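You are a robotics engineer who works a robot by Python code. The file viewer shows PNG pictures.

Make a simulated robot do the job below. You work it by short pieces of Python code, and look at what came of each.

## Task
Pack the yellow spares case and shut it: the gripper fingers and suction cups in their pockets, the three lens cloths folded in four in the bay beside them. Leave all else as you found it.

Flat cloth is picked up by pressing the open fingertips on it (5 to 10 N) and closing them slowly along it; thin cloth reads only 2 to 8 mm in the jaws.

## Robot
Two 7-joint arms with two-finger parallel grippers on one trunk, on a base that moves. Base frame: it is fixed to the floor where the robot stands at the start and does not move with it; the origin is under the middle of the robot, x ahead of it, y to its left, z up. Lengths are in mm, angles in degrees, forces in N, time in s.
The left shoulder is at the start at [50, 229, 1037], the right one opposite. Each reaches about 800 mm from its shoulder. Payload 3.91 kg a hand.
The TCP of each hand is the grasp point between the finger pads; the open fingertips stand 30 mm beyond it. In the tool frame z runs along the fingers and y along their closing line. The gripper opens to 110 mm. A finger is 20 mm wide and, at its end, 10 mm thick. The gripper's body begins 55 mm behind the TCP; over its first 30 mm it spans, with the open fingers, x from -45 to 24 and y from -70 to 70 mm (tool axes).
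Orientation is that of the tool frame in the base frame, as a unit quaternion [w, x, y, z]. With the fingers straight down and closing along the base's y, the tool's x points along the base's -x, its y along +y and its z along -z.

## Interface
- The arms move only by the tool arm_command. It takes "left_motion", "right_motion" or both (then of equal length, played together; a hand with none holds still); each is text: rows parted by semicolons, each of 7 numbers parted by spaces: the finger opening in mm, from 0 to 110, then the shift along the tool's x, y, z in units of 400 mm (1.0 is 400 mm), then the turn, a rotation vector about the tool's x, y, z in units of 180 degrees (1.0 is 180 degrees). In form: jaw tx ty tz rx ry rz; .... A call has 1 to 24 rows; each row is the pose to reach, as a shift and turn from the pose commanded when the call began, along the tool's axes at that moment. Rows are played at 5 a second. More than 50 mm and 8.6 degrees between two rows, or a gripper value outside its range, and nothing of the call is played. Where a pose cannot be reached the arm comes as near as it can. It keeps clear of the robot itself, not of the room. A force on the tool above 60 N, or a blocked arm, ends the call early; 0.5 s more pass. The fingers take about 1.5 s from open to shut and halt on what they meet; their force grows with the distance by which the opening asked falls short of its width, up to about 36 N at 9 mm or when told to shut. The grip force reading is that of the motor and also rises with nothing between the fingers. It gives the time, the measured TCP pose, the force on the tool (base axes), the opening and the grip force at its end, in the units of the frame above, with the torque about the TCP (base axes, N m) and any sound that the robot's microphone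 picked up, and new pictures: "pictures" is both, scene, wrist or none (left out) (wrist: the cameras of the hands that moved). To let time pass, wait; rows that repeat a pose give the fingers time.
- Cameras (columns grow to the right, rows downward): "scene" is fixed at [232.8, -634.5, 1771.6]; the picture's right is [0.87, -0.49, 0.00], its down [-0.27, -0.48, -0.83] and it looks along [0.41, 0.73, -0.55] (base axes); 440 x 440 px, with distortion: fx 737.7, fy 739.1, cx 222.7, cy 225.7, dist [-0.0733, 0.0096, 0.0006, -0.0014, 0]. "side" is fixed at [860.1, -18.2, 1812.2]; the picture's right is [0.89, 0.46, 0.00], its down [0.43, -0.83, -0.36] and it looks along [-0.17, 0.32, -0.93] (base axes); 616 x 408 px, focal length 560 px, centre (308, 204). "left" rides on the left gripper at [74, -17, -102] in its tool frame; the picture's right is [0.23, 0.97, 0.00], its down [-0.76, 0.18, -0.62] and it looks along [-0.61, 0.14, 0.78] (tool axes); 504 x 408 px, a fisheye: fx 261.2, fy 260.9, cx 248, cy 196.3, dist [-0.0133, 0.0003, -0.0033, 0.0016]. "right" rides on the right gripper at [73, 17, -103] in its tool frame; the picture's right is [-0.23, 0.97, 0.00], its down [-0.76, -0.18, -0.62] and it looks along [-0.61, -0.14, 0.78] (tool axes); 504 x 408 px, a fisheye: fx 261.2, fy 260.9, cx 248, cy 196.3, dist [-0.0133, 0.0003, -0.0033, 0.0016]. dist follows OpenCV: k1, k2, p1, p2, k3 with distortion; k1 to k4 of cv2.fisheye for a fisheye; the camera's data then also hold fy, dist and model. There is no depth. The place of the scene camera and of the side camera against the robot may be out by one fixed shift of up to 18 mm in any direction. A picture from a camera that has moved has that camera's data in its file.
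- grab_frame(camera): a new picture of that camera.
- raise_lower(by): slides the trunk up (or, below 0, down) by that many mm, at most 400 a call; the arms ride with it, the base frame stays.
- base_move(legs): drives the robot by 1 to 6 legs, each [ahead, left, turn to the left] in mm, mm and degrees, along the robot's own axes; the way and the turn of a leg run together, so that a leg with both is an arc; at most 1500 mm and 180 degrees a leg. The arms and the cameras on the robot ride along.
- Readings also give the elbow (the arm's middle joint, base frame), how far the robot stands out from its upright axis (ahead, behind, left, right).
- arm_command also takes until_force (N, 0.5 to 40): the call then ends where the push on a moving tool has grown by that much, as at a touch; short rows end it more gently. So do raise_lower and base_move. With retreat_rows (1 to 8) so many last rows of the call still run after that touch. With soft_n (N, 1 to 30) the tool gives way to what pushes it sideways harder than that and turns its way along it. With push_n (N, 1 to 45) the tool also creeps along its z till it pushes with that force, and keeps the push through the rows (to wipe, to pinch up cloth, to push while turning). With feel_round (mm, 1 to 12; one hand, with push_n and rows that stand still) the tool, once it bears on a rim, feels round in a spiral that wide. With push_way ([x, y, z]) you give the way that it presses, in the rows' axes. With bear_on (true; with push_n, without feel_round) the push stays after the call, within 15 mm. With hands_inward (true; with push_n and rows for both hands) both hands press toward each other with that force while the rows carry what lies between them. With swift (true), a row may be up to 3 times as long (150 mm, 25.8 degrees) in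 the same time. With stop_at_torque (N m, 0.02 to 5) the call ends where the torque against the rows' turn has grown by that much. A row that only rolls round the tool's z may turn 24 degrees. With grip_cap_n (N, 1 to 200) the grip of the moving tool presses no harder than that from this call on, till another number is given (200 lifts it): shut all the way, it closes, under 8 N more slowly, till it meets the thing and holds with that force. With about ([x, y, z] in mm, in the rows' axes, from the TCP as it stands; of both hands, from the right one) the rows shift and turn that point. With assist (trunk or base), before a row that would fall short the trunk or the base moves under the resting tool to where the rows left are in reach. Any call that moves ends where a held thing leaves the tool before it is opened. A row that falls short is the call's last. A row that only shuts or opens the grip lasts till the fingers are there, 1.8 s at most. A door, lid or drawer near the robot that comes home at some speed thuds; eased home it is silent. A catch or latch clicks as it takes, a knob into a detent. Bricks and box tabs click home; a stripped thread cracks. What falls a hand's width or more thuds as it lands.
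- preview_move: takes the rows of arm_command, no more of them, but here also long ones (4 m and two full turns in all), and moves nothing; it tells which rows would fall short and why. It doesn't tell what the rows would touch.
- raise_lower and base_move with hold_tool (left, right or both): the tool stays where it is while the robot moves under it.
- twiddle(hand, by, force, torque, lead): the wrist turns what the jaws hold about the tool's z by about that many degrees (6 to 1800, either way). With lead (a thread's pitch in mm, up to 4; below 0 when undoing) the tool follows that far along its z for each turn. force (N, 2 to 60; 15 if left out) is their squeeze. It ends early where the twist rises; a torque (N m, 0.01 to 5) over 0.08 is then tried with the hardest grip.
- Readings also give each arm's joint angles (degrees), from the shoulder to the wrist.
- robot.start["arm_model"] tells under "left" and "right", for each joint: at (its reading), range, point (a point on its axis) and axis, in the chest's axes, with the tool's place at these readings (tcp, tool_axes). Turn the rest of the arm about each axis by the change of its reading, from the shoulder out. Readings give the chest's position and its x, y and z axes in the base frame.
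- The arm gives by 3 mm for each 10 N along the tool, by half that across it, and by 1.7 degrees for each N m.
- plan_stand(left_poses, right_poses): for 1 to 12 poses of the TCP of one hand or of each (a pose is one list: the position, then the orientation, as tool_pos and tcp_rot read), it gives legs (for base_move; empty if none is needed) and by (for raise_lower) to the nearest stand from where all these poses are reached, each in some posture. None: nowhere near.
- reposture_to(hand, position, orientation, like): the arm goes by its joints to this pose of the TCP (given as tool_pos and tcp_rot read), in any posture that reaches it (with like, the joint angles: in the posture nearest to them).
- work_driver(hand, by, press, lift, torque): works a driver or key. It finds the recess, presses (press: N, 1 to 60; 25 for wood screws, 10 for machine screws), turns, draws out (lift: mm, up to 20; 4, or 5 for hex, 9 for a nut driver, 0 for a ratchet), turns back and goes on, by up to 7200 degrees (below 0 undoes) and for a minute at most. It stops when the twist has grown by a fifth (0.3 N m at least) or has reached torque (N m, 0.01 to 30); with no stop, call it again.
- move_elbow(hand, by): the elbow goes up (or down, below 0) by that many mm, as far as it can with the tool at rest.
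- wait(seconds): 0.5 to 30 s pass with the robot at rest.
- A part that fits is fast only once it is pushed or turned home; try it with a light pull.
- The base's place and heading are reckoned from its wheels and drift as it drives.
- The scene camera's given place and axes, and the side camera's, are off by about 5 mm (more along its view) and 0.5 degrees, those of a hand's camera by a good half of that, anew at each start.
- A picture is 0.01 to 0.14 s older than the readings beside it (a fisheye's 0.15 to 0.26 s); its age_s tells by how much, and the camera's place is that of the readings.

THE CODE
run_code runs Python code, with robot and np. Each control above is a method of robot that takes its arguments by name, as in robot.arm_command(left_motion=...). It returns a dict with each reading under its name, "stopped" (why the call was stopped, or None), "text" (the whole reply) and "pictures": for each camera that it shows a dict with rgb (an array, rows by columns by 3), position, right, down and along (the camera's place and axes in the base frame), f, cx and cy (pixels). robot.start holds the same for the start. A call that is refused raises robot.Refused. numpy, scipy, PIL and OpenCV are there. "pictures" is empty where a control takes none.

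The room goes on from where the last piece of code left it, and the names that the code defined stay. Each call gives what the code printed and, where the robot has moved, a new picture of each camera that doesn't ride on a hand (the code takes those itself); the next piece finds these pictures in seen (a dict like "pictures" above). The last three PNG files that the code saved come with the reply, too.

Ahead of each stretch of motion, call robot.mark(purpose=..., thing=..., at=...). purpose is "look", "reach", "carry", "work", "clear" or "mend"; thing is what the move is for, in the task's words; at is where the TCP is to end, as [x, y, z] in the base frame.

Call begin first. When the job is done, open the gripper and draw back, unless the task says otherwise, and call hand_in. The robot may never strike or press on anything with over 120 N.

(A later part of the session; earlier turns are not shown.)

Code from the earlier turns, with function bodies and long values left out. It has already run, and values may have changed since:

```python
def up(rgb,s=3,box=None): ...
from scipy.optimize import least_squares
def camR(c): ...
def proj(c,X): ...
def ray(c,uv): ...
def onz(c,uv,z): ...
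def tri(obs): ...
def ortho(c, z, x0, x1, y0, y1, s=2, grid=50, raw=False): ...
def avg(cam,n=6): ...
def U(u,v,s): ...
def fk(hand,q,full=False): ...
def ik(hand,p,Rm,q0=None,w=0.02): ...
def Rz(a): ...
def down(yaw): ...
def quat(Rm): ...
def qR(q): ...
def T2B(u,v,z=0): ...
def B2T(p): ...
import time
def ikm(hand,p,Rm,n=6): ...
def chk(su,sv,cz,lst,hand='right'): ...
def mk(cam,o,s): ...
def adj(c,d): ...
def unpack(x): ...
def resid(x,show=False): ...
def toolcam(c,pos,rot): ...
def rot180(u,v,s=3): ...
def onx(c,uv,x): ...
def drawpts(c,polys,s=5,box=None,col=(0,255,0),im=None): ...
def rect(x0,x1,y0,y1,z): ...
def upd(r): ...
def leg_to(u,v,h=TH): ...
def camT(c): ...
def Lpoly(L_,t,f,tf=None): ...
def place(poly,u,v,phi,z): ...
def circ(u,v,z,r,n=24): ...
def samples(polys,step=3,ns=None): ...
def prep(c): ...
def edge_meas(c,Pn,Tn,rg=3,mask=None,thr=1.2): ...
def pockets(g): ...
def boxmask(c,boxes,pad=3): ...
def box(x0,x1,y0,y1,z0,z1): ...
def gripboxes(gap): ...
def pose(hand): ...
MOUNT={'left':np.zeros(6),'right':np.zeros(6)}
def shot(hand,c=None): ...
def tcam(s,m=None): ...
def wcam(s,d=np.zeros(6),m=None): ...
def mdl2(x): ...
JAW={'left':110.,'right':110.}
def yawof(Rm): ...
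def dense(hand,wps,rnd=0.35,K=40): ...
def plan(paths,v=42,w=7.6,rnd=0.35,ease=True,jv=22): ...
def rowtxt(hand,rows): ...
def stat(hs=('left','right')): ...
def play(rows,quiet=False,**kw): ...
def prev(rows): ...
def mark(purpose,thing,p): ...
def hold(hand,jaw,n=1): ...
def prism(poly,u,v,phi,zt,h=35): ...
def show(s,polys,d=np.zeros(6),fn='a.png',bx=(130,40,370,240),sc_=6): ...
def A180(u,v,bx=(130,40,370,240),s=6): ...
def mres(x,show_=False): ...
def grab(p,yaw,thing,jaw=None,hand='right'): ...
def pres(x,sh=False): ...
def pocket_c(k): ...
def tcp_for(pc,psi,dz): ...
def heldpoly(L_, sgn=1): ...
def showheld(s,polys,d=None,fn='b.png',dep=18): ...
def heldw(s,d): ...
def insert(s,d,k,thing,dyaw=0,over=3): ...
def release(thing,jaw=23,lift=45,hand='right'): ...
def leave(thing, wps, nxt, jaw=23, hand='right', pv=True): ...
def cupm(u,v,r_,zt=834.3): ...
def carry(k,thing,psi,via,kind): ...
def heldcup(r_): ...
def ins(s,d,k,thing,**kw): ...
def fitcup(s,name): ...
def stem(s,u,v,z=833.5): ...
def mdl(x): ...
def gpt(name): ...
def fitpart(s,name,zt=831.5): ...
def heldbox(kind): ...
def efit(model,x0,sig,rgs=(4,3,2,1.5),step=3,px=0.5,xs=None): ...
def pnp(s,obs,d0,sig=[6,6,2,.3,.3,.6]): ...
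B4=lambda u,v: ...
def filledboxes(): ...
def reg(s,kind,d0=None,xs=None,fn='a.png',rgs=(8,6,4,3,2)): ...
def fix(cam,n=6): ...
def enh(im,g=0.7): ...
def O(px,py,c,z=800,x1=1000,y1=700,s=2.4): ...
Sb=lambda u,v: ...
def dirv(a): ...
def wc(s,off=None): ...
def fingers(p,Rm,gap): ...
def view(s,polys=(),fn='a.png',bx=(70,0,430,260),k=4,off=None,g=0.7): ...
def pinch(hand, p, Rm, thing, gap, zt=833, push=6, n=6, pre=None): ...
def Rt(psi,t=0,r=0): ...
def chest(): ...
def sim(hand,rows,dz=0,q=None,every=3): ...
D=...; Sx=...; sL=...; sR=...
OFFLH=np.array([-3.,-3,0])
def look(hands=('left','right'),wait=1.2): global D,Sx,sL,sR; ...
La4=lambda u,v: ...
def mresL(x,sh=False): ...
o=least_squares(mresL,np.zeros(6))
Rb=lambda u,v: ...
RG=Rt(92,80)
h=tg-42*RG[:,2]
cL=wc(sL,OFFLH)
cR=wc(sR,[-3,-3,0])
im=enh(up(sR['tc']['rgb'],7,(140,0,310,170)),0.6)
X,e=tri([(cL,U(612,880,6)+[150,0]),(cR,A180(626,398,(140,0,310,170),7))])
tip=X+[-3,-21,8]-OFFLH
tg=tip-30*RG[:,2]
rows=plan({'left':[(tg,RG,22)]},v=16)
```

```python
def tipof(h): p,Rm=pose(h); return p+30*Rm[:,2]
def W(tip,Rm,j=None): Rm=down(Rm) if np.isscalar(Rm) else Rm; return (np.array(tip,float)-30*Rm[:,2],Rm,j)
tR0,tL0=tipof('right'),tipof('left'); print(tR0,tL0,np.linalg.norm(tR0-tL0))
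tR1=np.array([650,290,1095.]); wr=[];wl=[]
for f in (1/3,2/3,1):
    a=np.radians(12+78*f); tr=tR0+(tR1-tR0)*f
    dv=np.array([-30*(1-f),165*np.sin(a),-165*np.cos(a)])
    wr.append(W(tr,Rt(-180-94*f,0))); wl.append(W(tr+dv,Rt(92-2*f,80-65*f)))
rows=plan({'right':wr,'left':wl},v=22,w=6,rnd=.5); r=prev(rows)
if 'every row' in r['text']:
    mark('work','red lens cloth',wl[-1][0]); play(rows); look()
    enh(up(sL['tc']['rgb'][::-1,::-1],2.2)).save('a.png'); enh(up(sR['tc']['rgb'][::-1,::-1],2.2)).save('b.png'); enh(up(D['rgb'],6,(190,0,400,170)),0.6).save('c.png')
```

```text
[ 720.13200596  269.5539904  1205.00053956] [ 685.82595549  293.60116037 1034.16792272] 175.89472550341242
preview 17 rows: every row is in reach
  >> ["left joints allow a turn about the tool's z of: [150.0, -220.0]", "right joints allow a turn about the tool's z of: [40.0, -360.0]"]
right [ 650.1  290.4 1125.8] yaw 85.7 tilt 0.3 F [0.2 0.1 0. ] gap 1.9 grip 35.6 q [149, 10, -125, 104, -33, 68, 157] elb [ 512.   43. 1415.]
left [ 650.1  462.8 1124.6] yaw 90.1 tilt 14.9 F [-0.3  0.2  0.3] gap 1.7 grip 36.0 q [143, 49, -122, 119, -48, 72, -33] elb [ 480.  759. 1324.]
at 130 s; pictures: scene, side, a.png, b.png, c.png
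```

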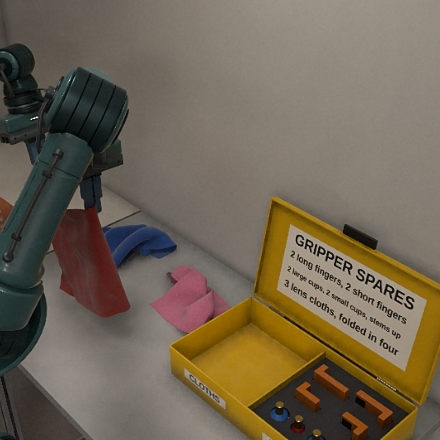

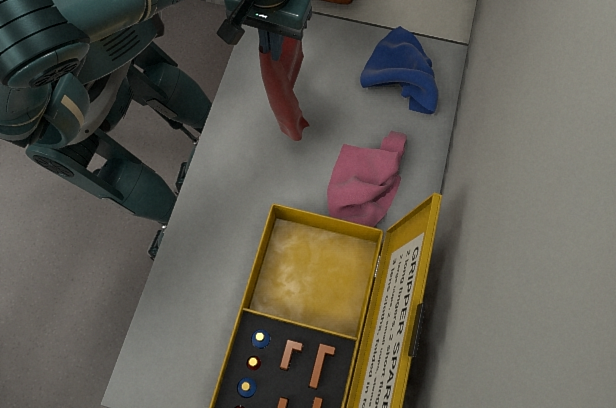

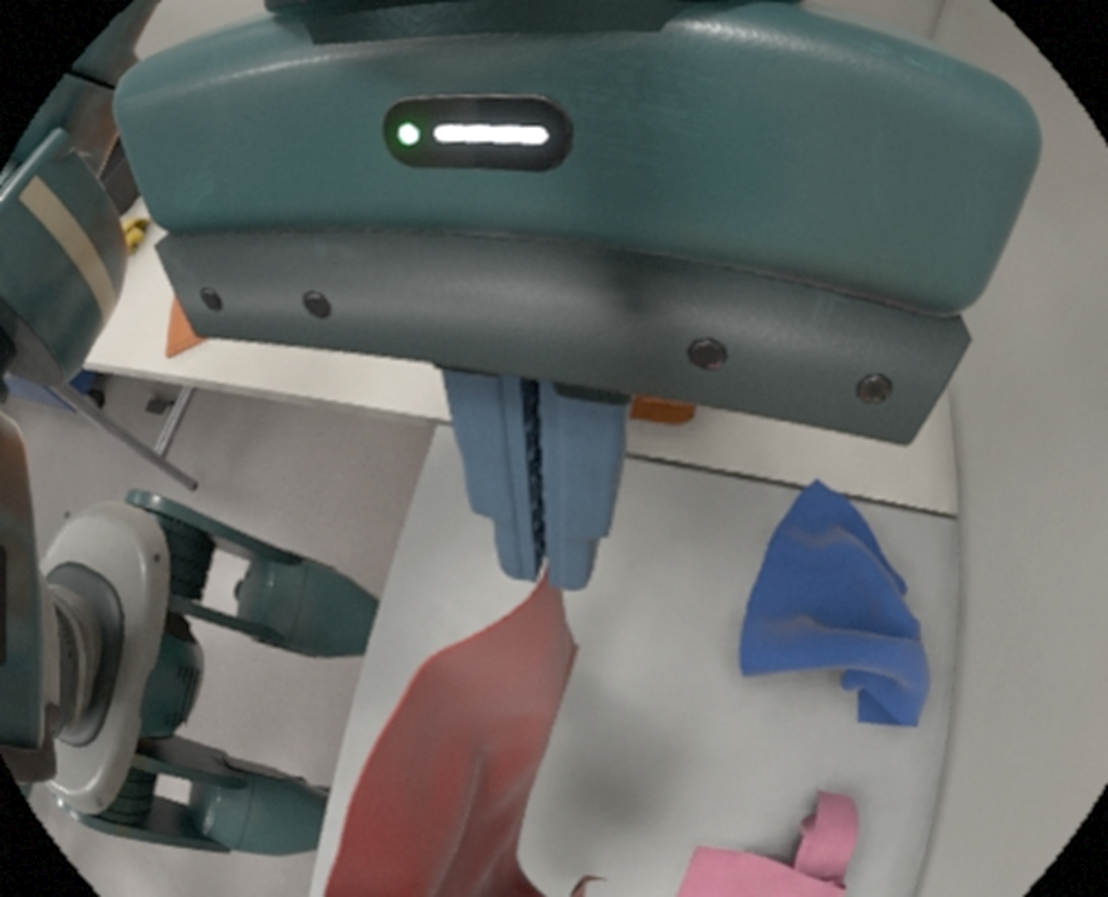

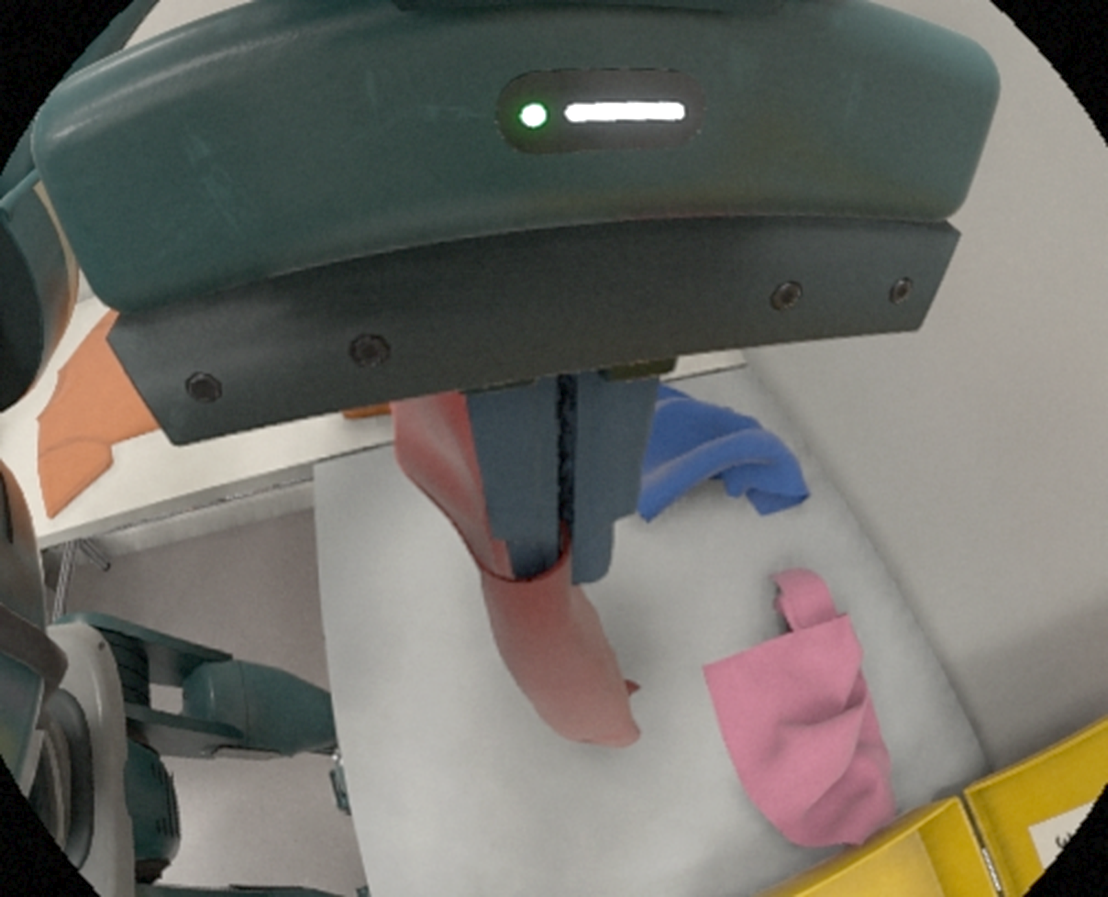

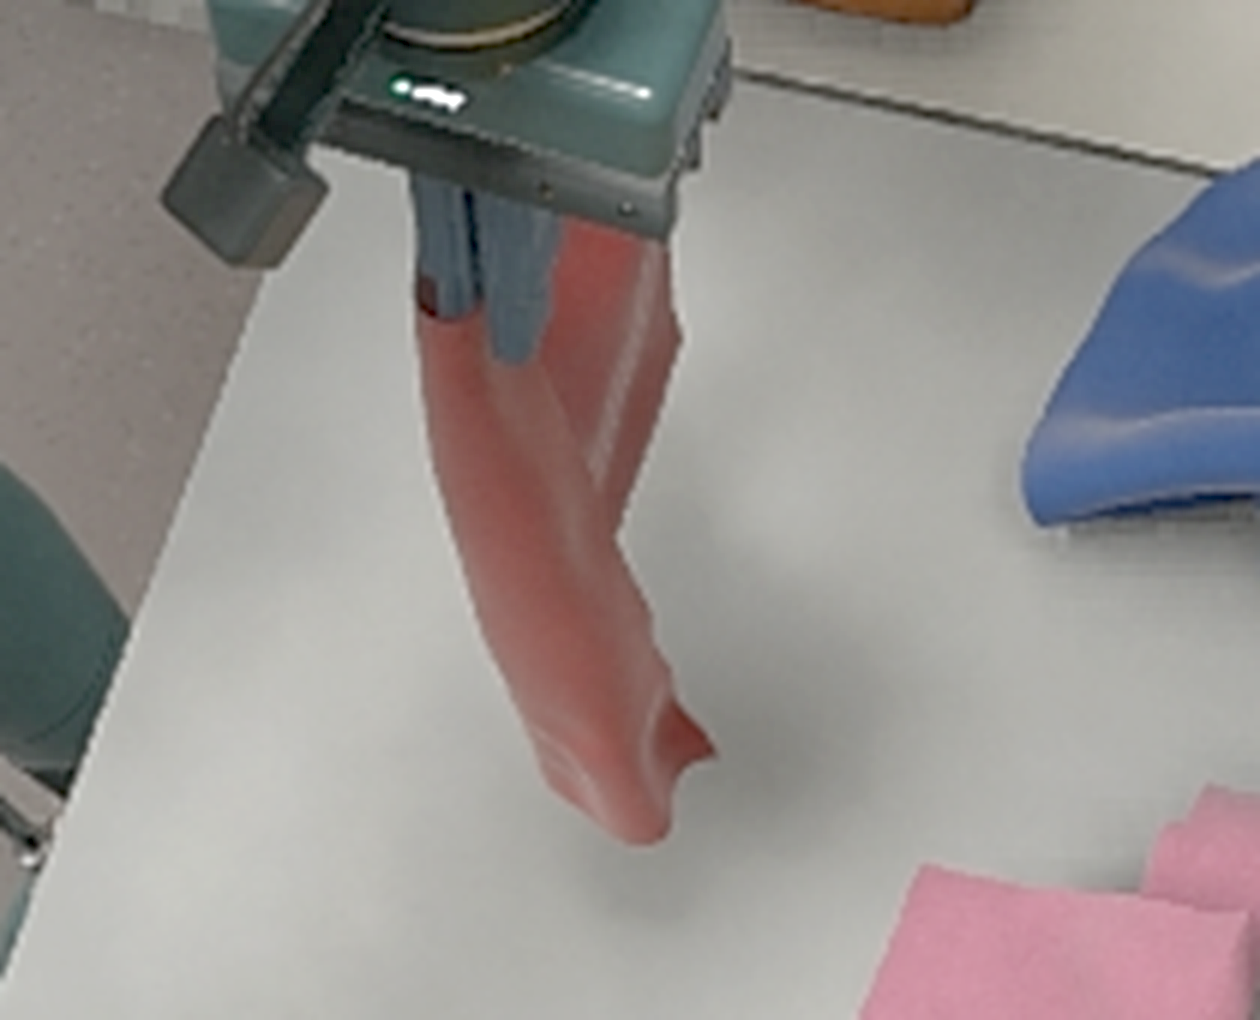

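```python
c0=(tipof('right')+tipof('left'))/2; c1=np.array([620,325,1062.]); wr=[];wl=[]
for f in (1/3,2/3,1):
    a=90+90*f; c=c0+(c1-c0)*f; w_=165+25*f
    wr.append(W(c-dirv(a)*w_/2,Rt(-274-12*f,0))); wl.append(W(c+dirv(a)*w_/2,Rt(a,15*(1-f))))
rows=plan({'right':wr,'left':wl},v=22,w=6,rnd=.5); r=prev(rows)
if 'every row' in r['text']:
    mark('work','red lens cloth',wl[-1][0]); play(rows); look()
    enh(up(sL['tc']['rgb'][::-1,::-1],2)).save('a.png'); enh(up(sR['tc']['rgb'][::-1,::-1],2)).save('b.png'); enh(up(D['rgb'],6,(170,0,380,170)),0.6).save('c.png')
```

```text
preview 17 rows: every row is in reach
  >> ["left joints allow a turn about the tool's z of: [180.0, -190.0]", "right joints allow a turn about the tool's z of: [40.0, -350.0]", 'stopped in row 4 (left hand): the held thing left the tool; the commanded pose is now the measured one']
STOPPED stopped in row 4 (left hand): the held thing left the tool; the commanded pose is now the measured one
right [ 669.6  285.1 1118.3] yaw 83.6 tilt 0.4 F [-0.1  0.  -0.2] gap 1.9 grip 35.7 q [146, 9, -127, 102, -34, 67, 157] elb [ 522.   44. 1409.]
left [ 615.6  446.8 1117.9] yaw 108.6 tilt 11.9 F [0.  0.1 0.5] gap 0.0 grip 27.9 q [147, 47, -121, 128, -52, 69, -5] elb [ 472.  752. 1340.]
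at 133 s; pictures: scene, side, a.png, b.png, c.png
```

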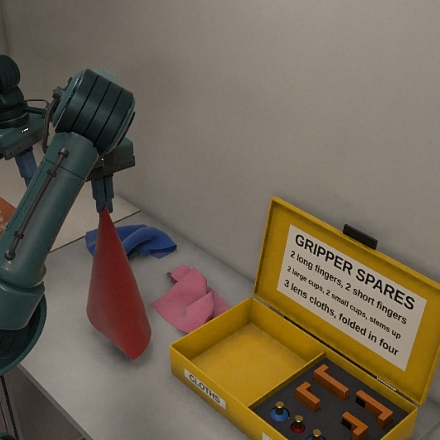

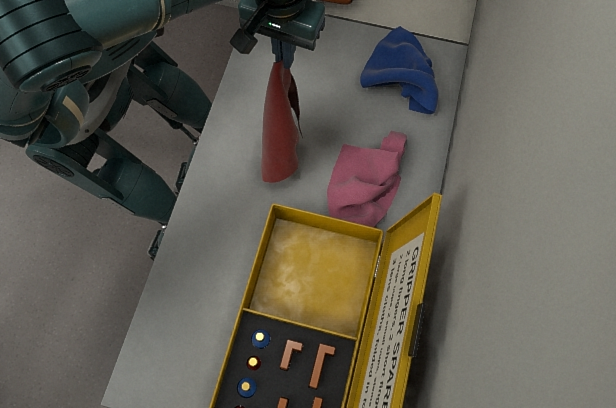

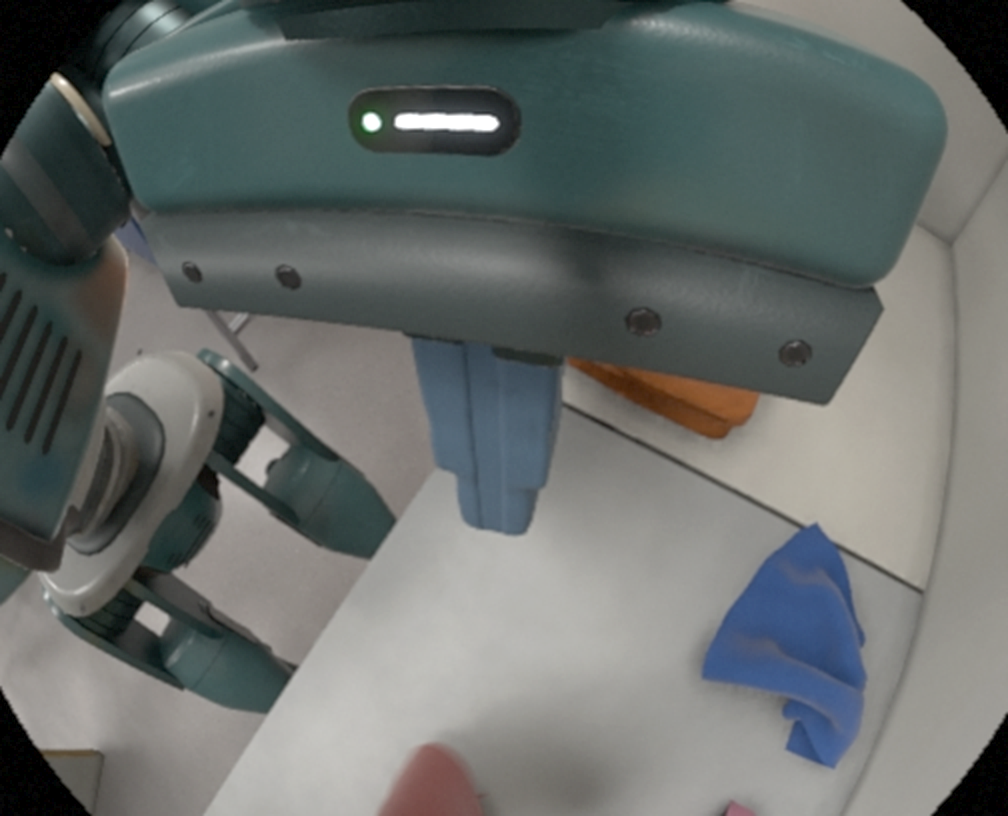

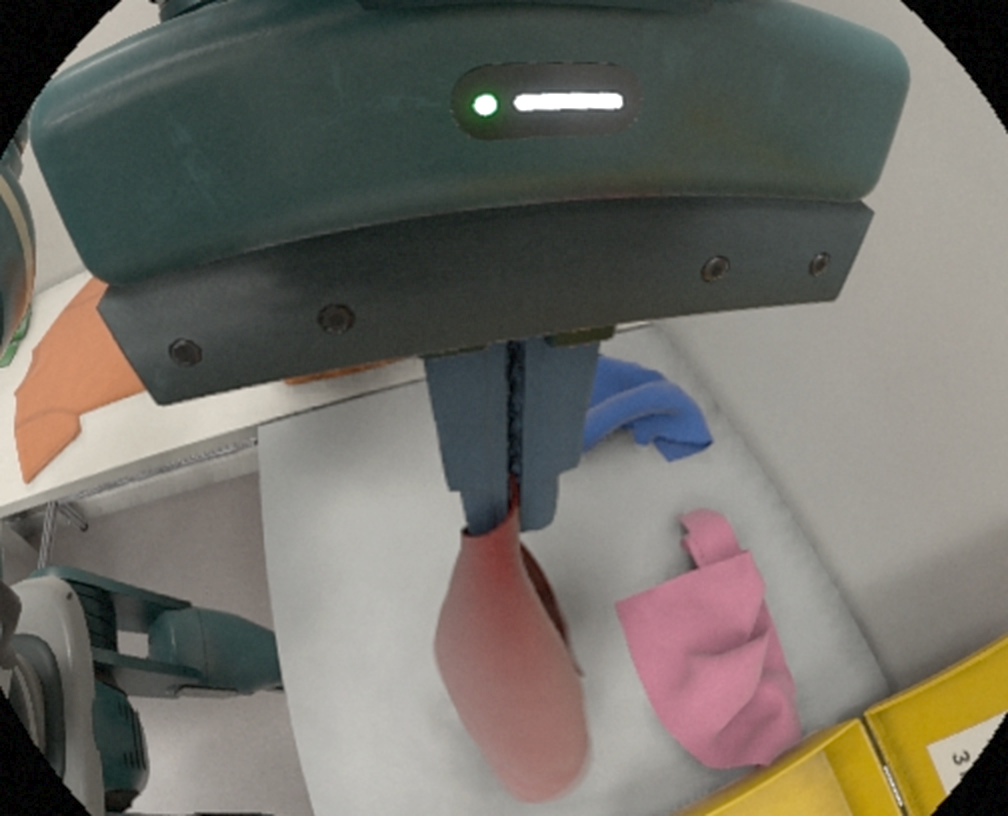

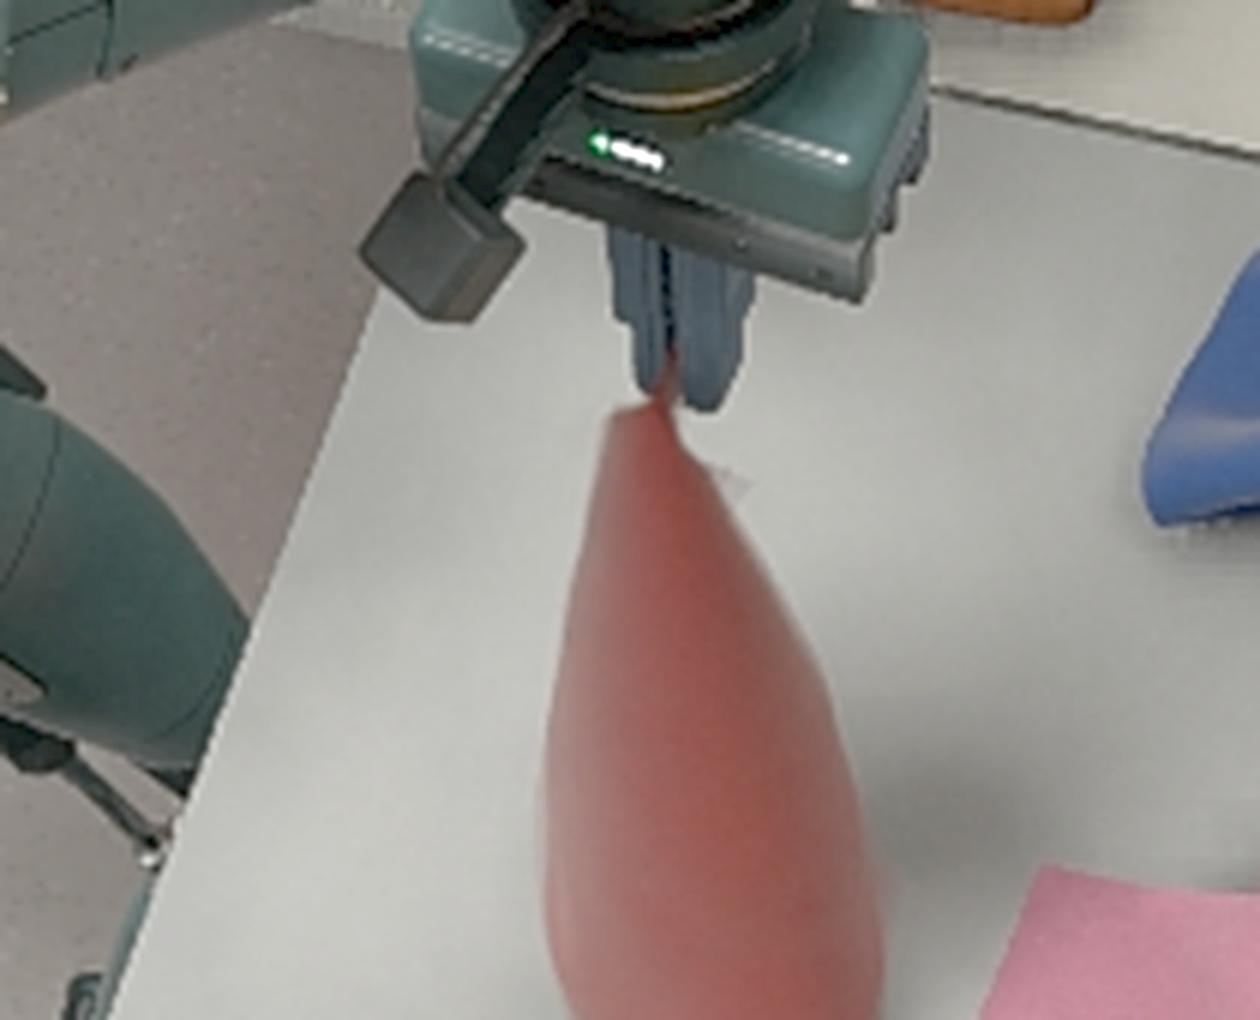

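```python
look(wait=2)
enh(up(D['rgb'],8,(220,40,350,200)),0.6).save('a.png'); enh(up(Sx['rgb'],7,(50,190,190,370)),0.6).save('b.png'); enh(up(sR['tc']['rgb'],7,(160,0,330,170)),0.6).rotate(180).save('c.png')
```

```text
at 136 s; pictures: a.png, b.png, c.png
```

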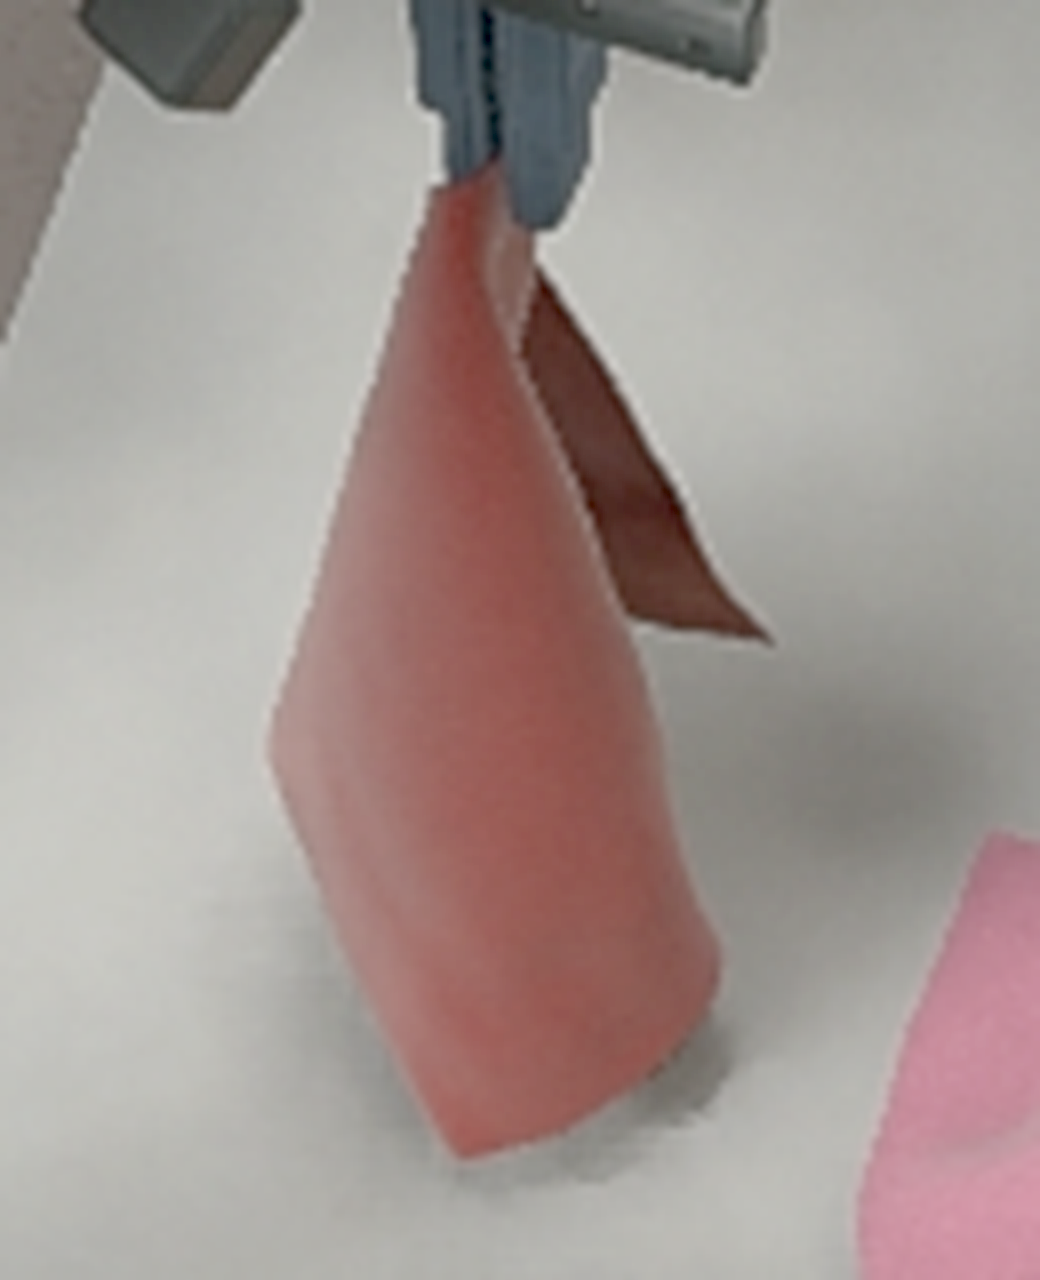

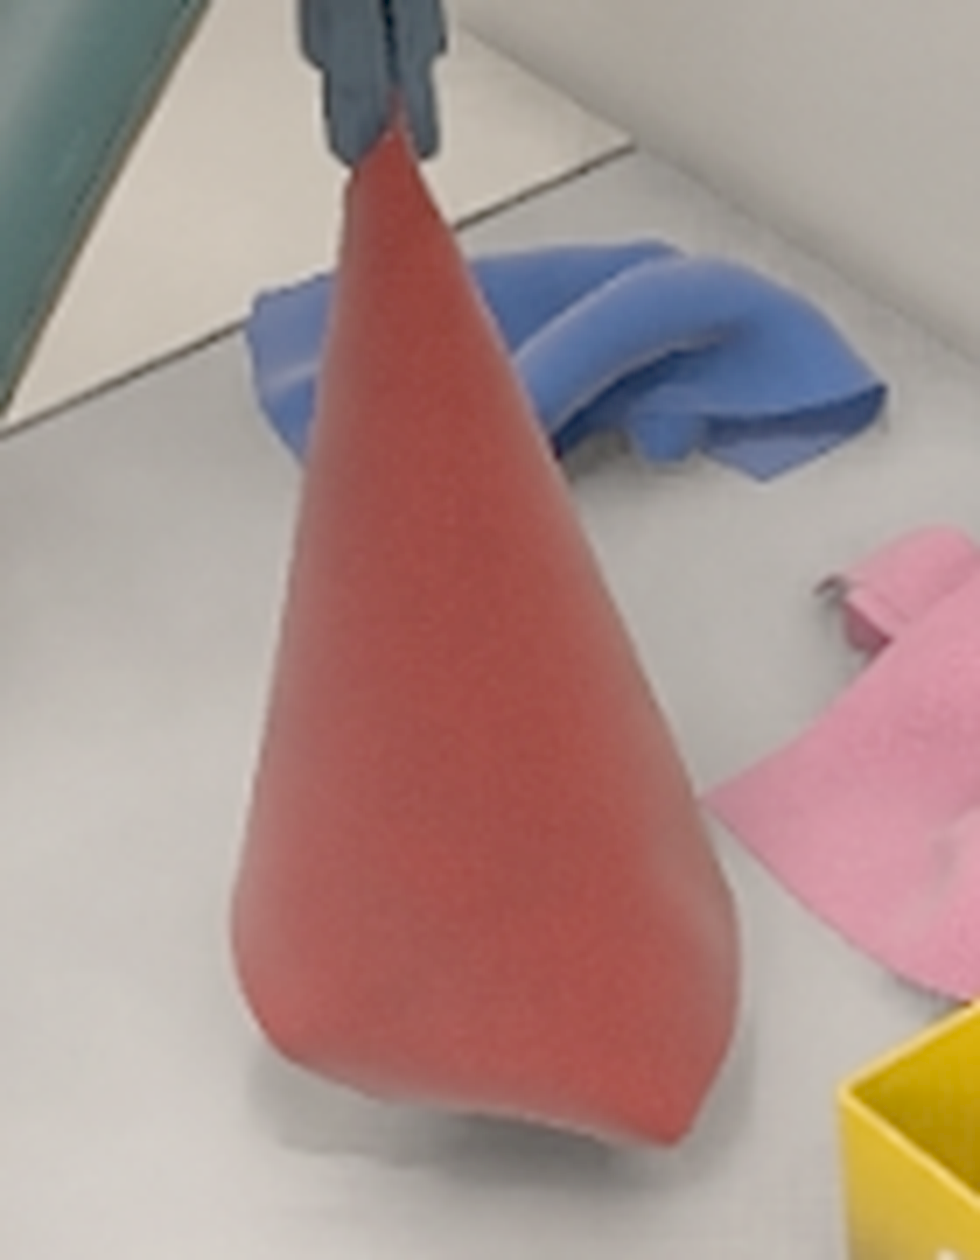

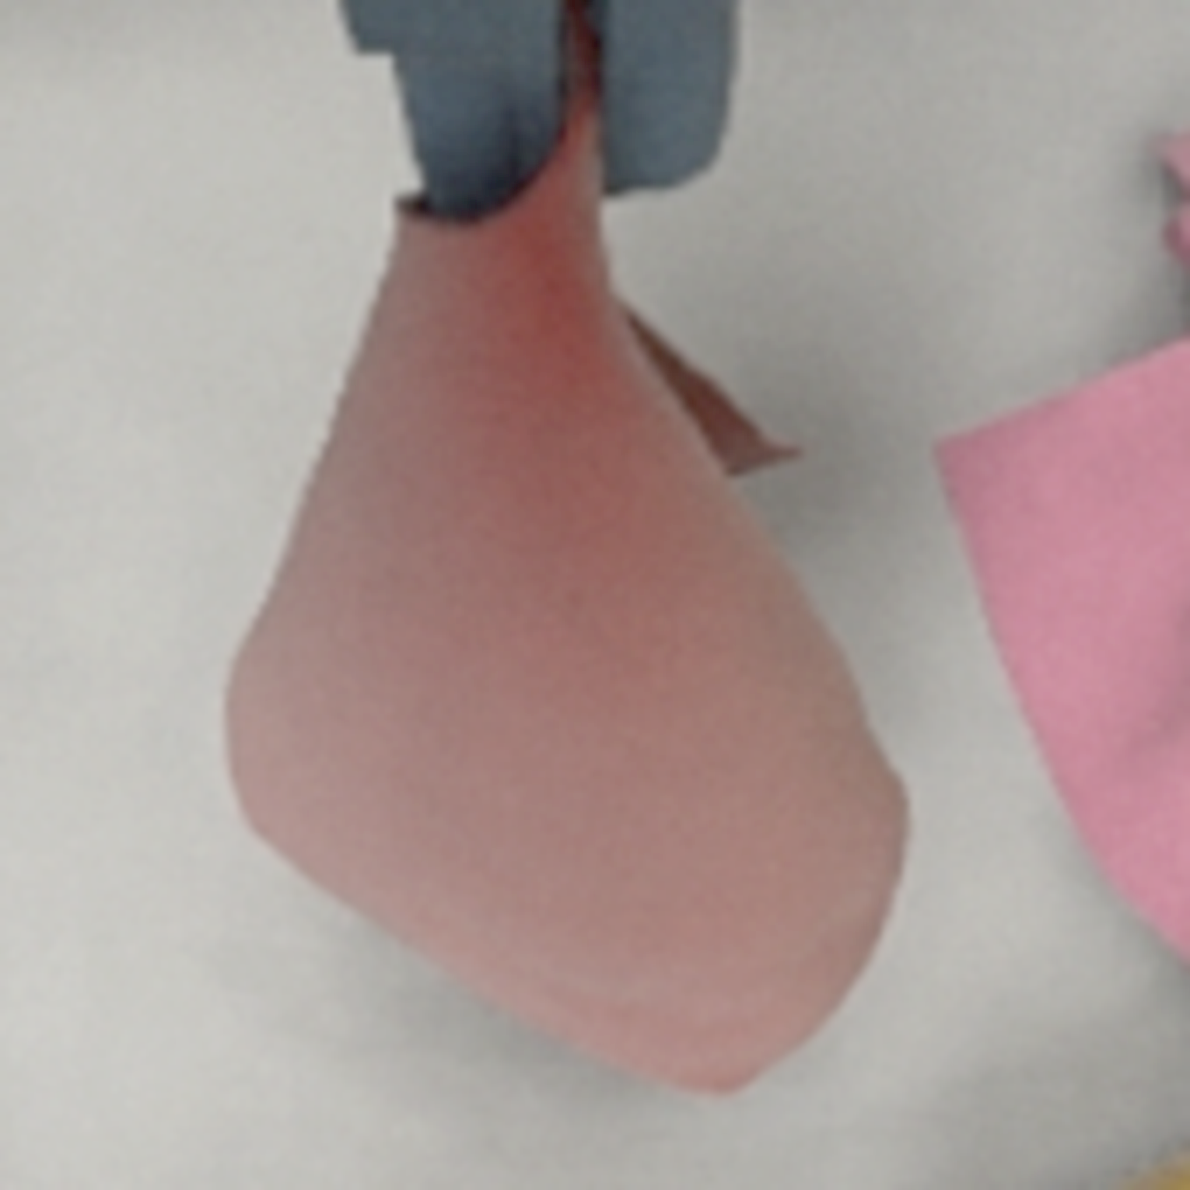

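```python
JAW['left']=0.
rows=plan({'right':[([700,275,1190],Rt(-228)),([720,270,1230],Rt(-180))],'left':[([650,465,1085],Rt(100,48),14),([684,405,1043],Rt(88,80),24)]},v=25,w=6.5,rnd=.5); r=prev(rows)
def twoviews(polys=()):
    global cL,cR
    cL=wc(sL,OFFLH); cR=wc(sR,OFFRH)
    drawpts(cL,polys,6,(150,0,350,200),im=enh(up(sL['tc']['rgb'],6,(150,0,350,200)),0.6)).save('a.png')
    drawpts(cR,polys,7,(140,0,310,170),im=enh(up(sR['tc']['rgb'],7,(140,0,310,170)),0.6)).rotate(180).save('b.png')
OFFRH=np.array([-3.,-3,0])
La6=lambda u,v:U(u,v,6)+[150,0]; Rb7=lambda u,v:A180(u,v,(140,0,310,170),7)
if 'every row' in r['text']:
    mark('mend','red lens cloth',[684,405,1043]); play(rows); look(wait=2.5); twoviews()
```

```text
preview 16 rows: every row is in reach
  >> ["left joints allow a turn about the tool's z of: [120.0, -300.0]", "right joints allow a turn about the tool's z of: [130.0, -240.0]"]
right [ 720.   269.6 1230. ] yaw -179.7 tilt 0.3 F [-0.1  0.  -0.6] gap 1.9 grip 35.6 q [134, 14, -105, 78, -48, 97, 61] elb [ 563.   20. 1369.]
left [ 683.9  404.9 1043.5] yaw 86.9 tilt 80.0 F [-1.2  1.3  1.5] gap 22.3 grip 0.0 q [87, 64, -102, 115, -8, 40, -99] elb [ 492.  806. 1147.]
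at 142 s; pictures: scene, side, a.png, b.png
```

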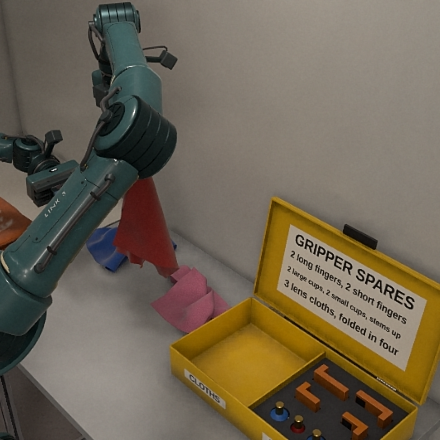

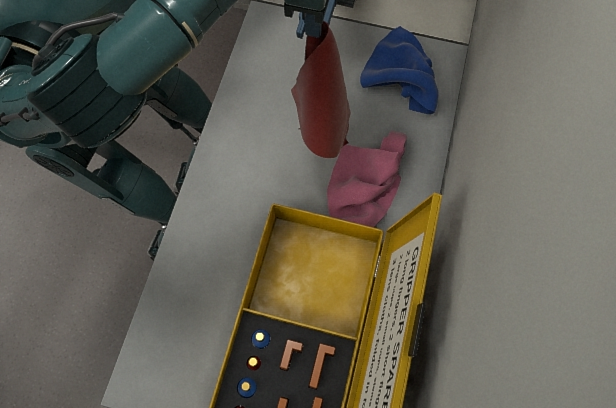

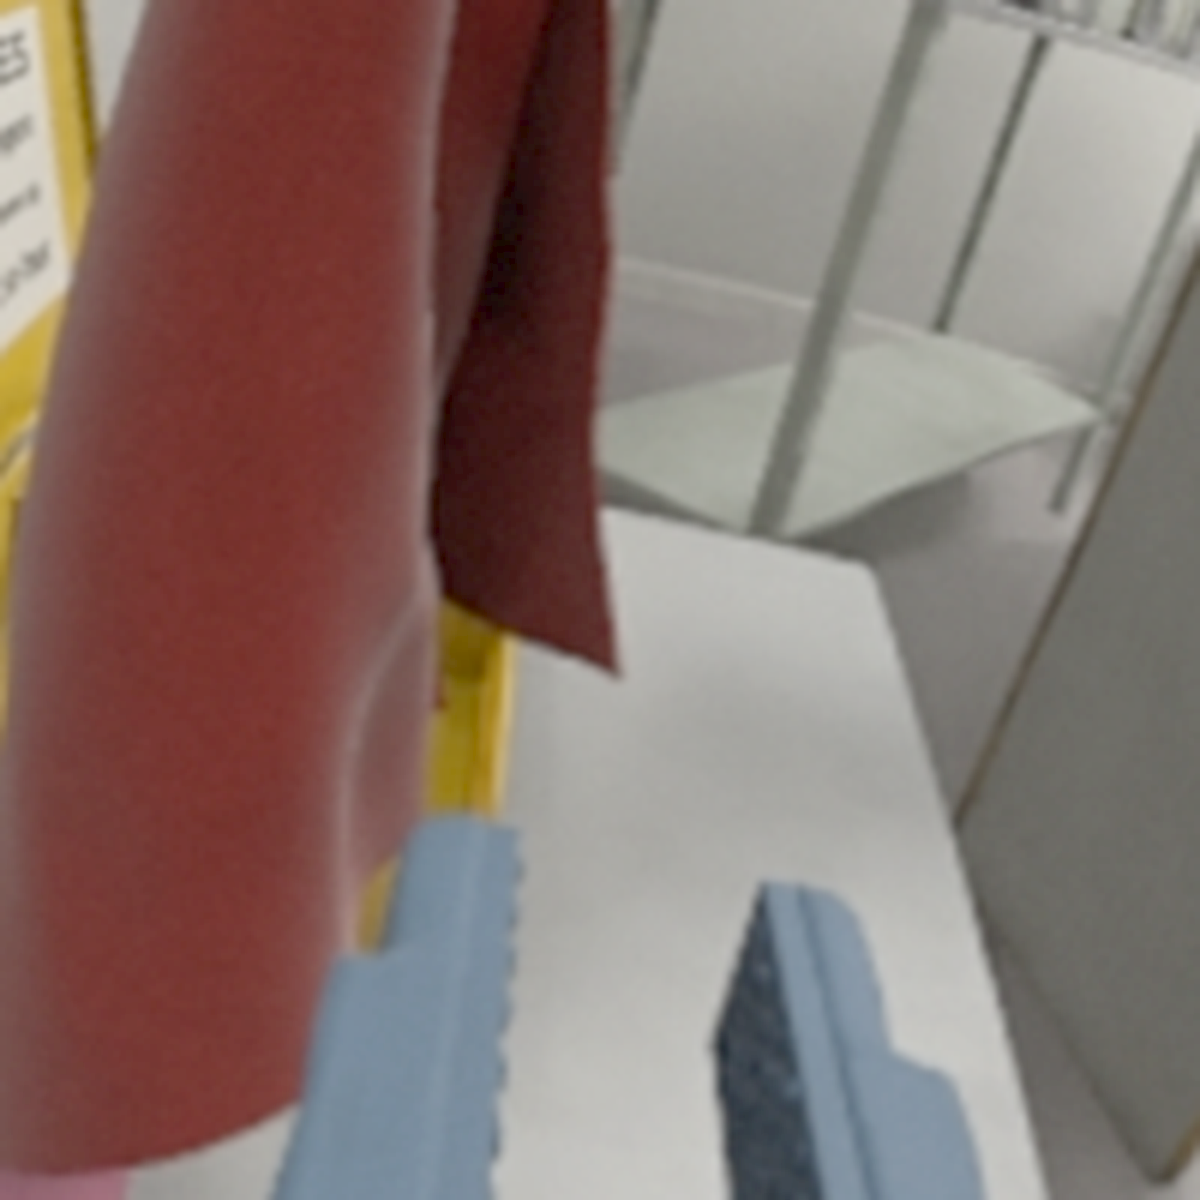

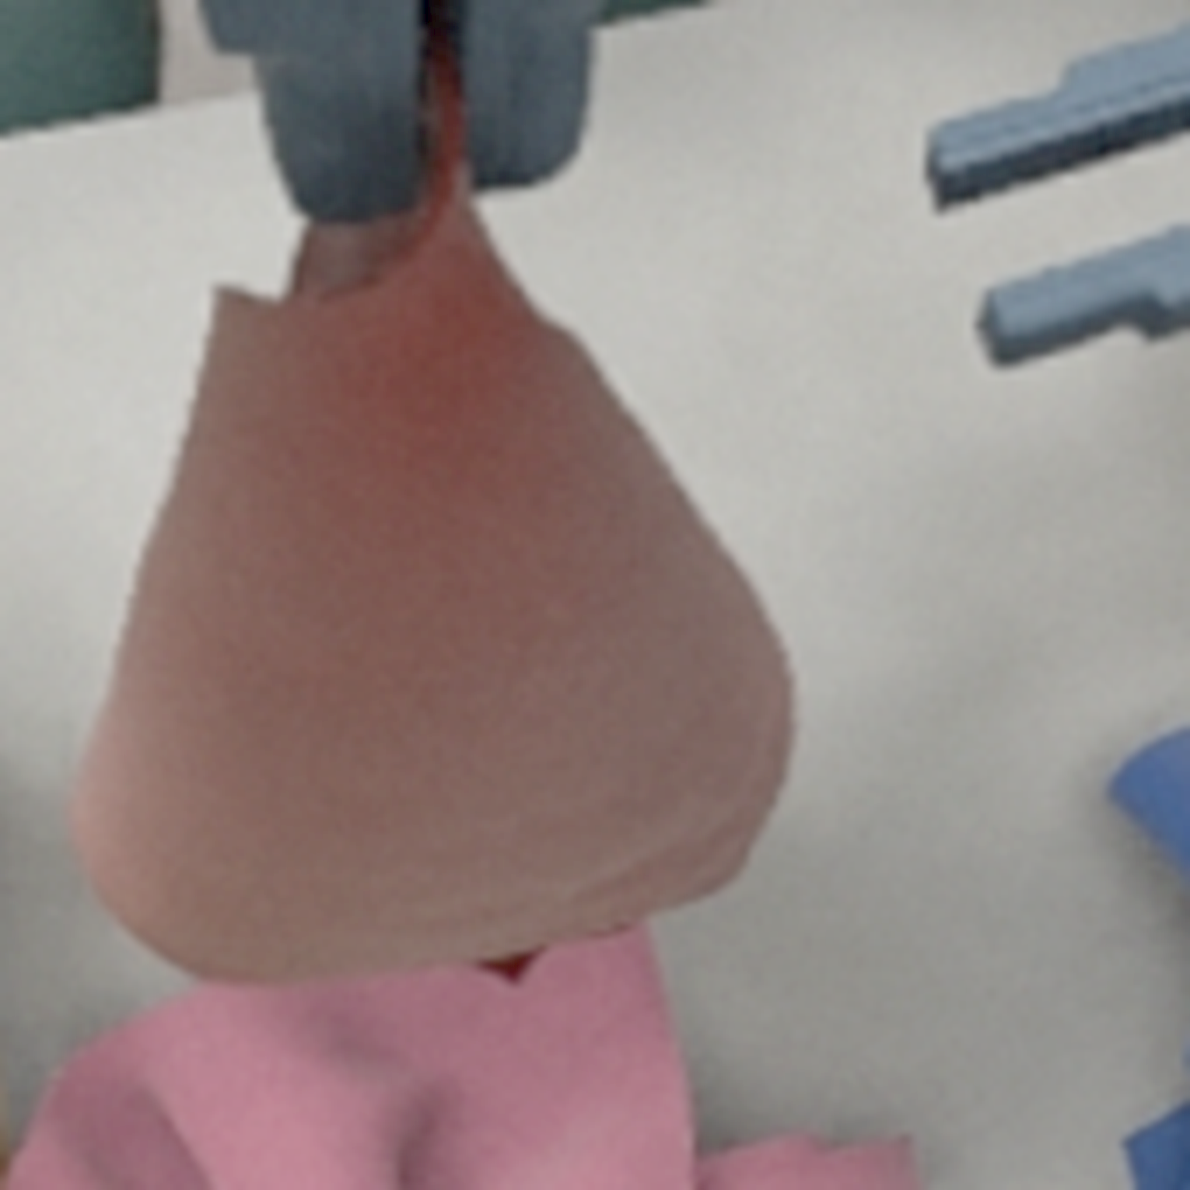

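```python
enh(up(D['rgb'],9,(260,10,380,165)),0.6).save('a.png')
a=D['rgb'].astype(int); m=(a[...,0]-a[...,1]>18); m[:,:270]=0; m[:60]=0; m[110:]=0
ys,xs=np.nonzero(m[:,:330]); i=xs.argmin(); print(xs[i],ys[xs==xs[i]])
X,e=tri([(cL,La6(620,678)),(D,np.array([xs[i]-.5,ys[xs==xs[i]].mean()]))]); print(X,e)
print([onz(cL,La6(620,678),z).round() for z in (1010,1020,1030)],[onz(cL,La6(440,595),z).round() for z in (990,1000,1010)])
```

```text
292 [88 89 90 91 92 93]
[ 675.25050817  277.93697297 1013.01029369] [[-2.2, -0.1], [-1.2, -0.4]]
[array([ 672.,  272., 1010.]), array([ 675.,  290., 1020.]), array([ 677.,  307., 1030.])] [array([703., 217., 990.]), array([ 703.,  236., 1000.]), array([ 703.,  255., 1010.])]
at 142 s; pictures: a.png
```

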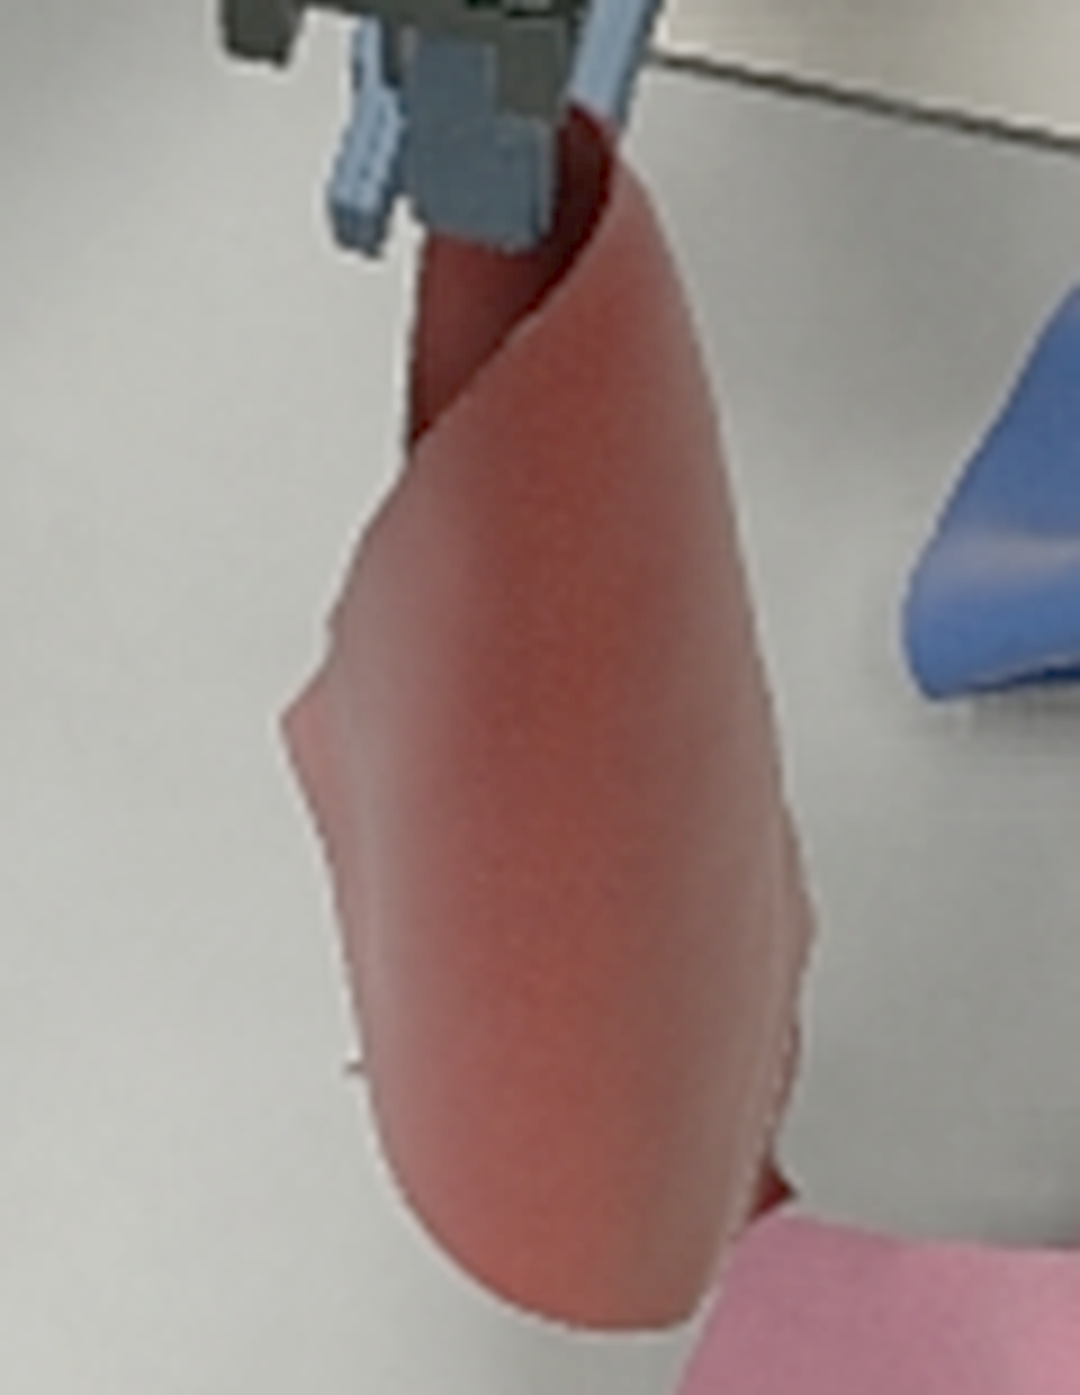

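```python
def look(hands=('left','right'),wait=0.3,n=1):
    global D,Sx,sL,sR
    time.sleep(wait); D=fix('side',n); Sx=fix('scene',n)
    if 'left' in hands: sL=shot('left',avg('left',n))
    if 'right' in hands: sR=shot('right',avg('right',n))
RG=Rt(112,78); tip=np.array([674.5,278,1013])+30*dirv(-66)+[0,0,8]-OFFLH; tg=tip-30*RG[:,2]
rows=plan({'left':[(tg-60*RG[:,2],RG,24),(tg,RG,20)]},v=18,w=6)
mark('mend','red lens cloth',tg); play(rows); look(); twoviews()
```

```text
>> ["left joints allow a turn about the tool's z of: [150.0, -360.0]"]
left [ 678.7  280.3 1027.1] yaw 112.4 tilt 77.9 F [-0.8  1.2  1.6] gap 19.2 grip 0.0 q [82, 46, -102, 130, -6, -17, -96] elb [ 568.  745. 1122.]
at 144 s; pictures: scene, side, a.png, b.png
```

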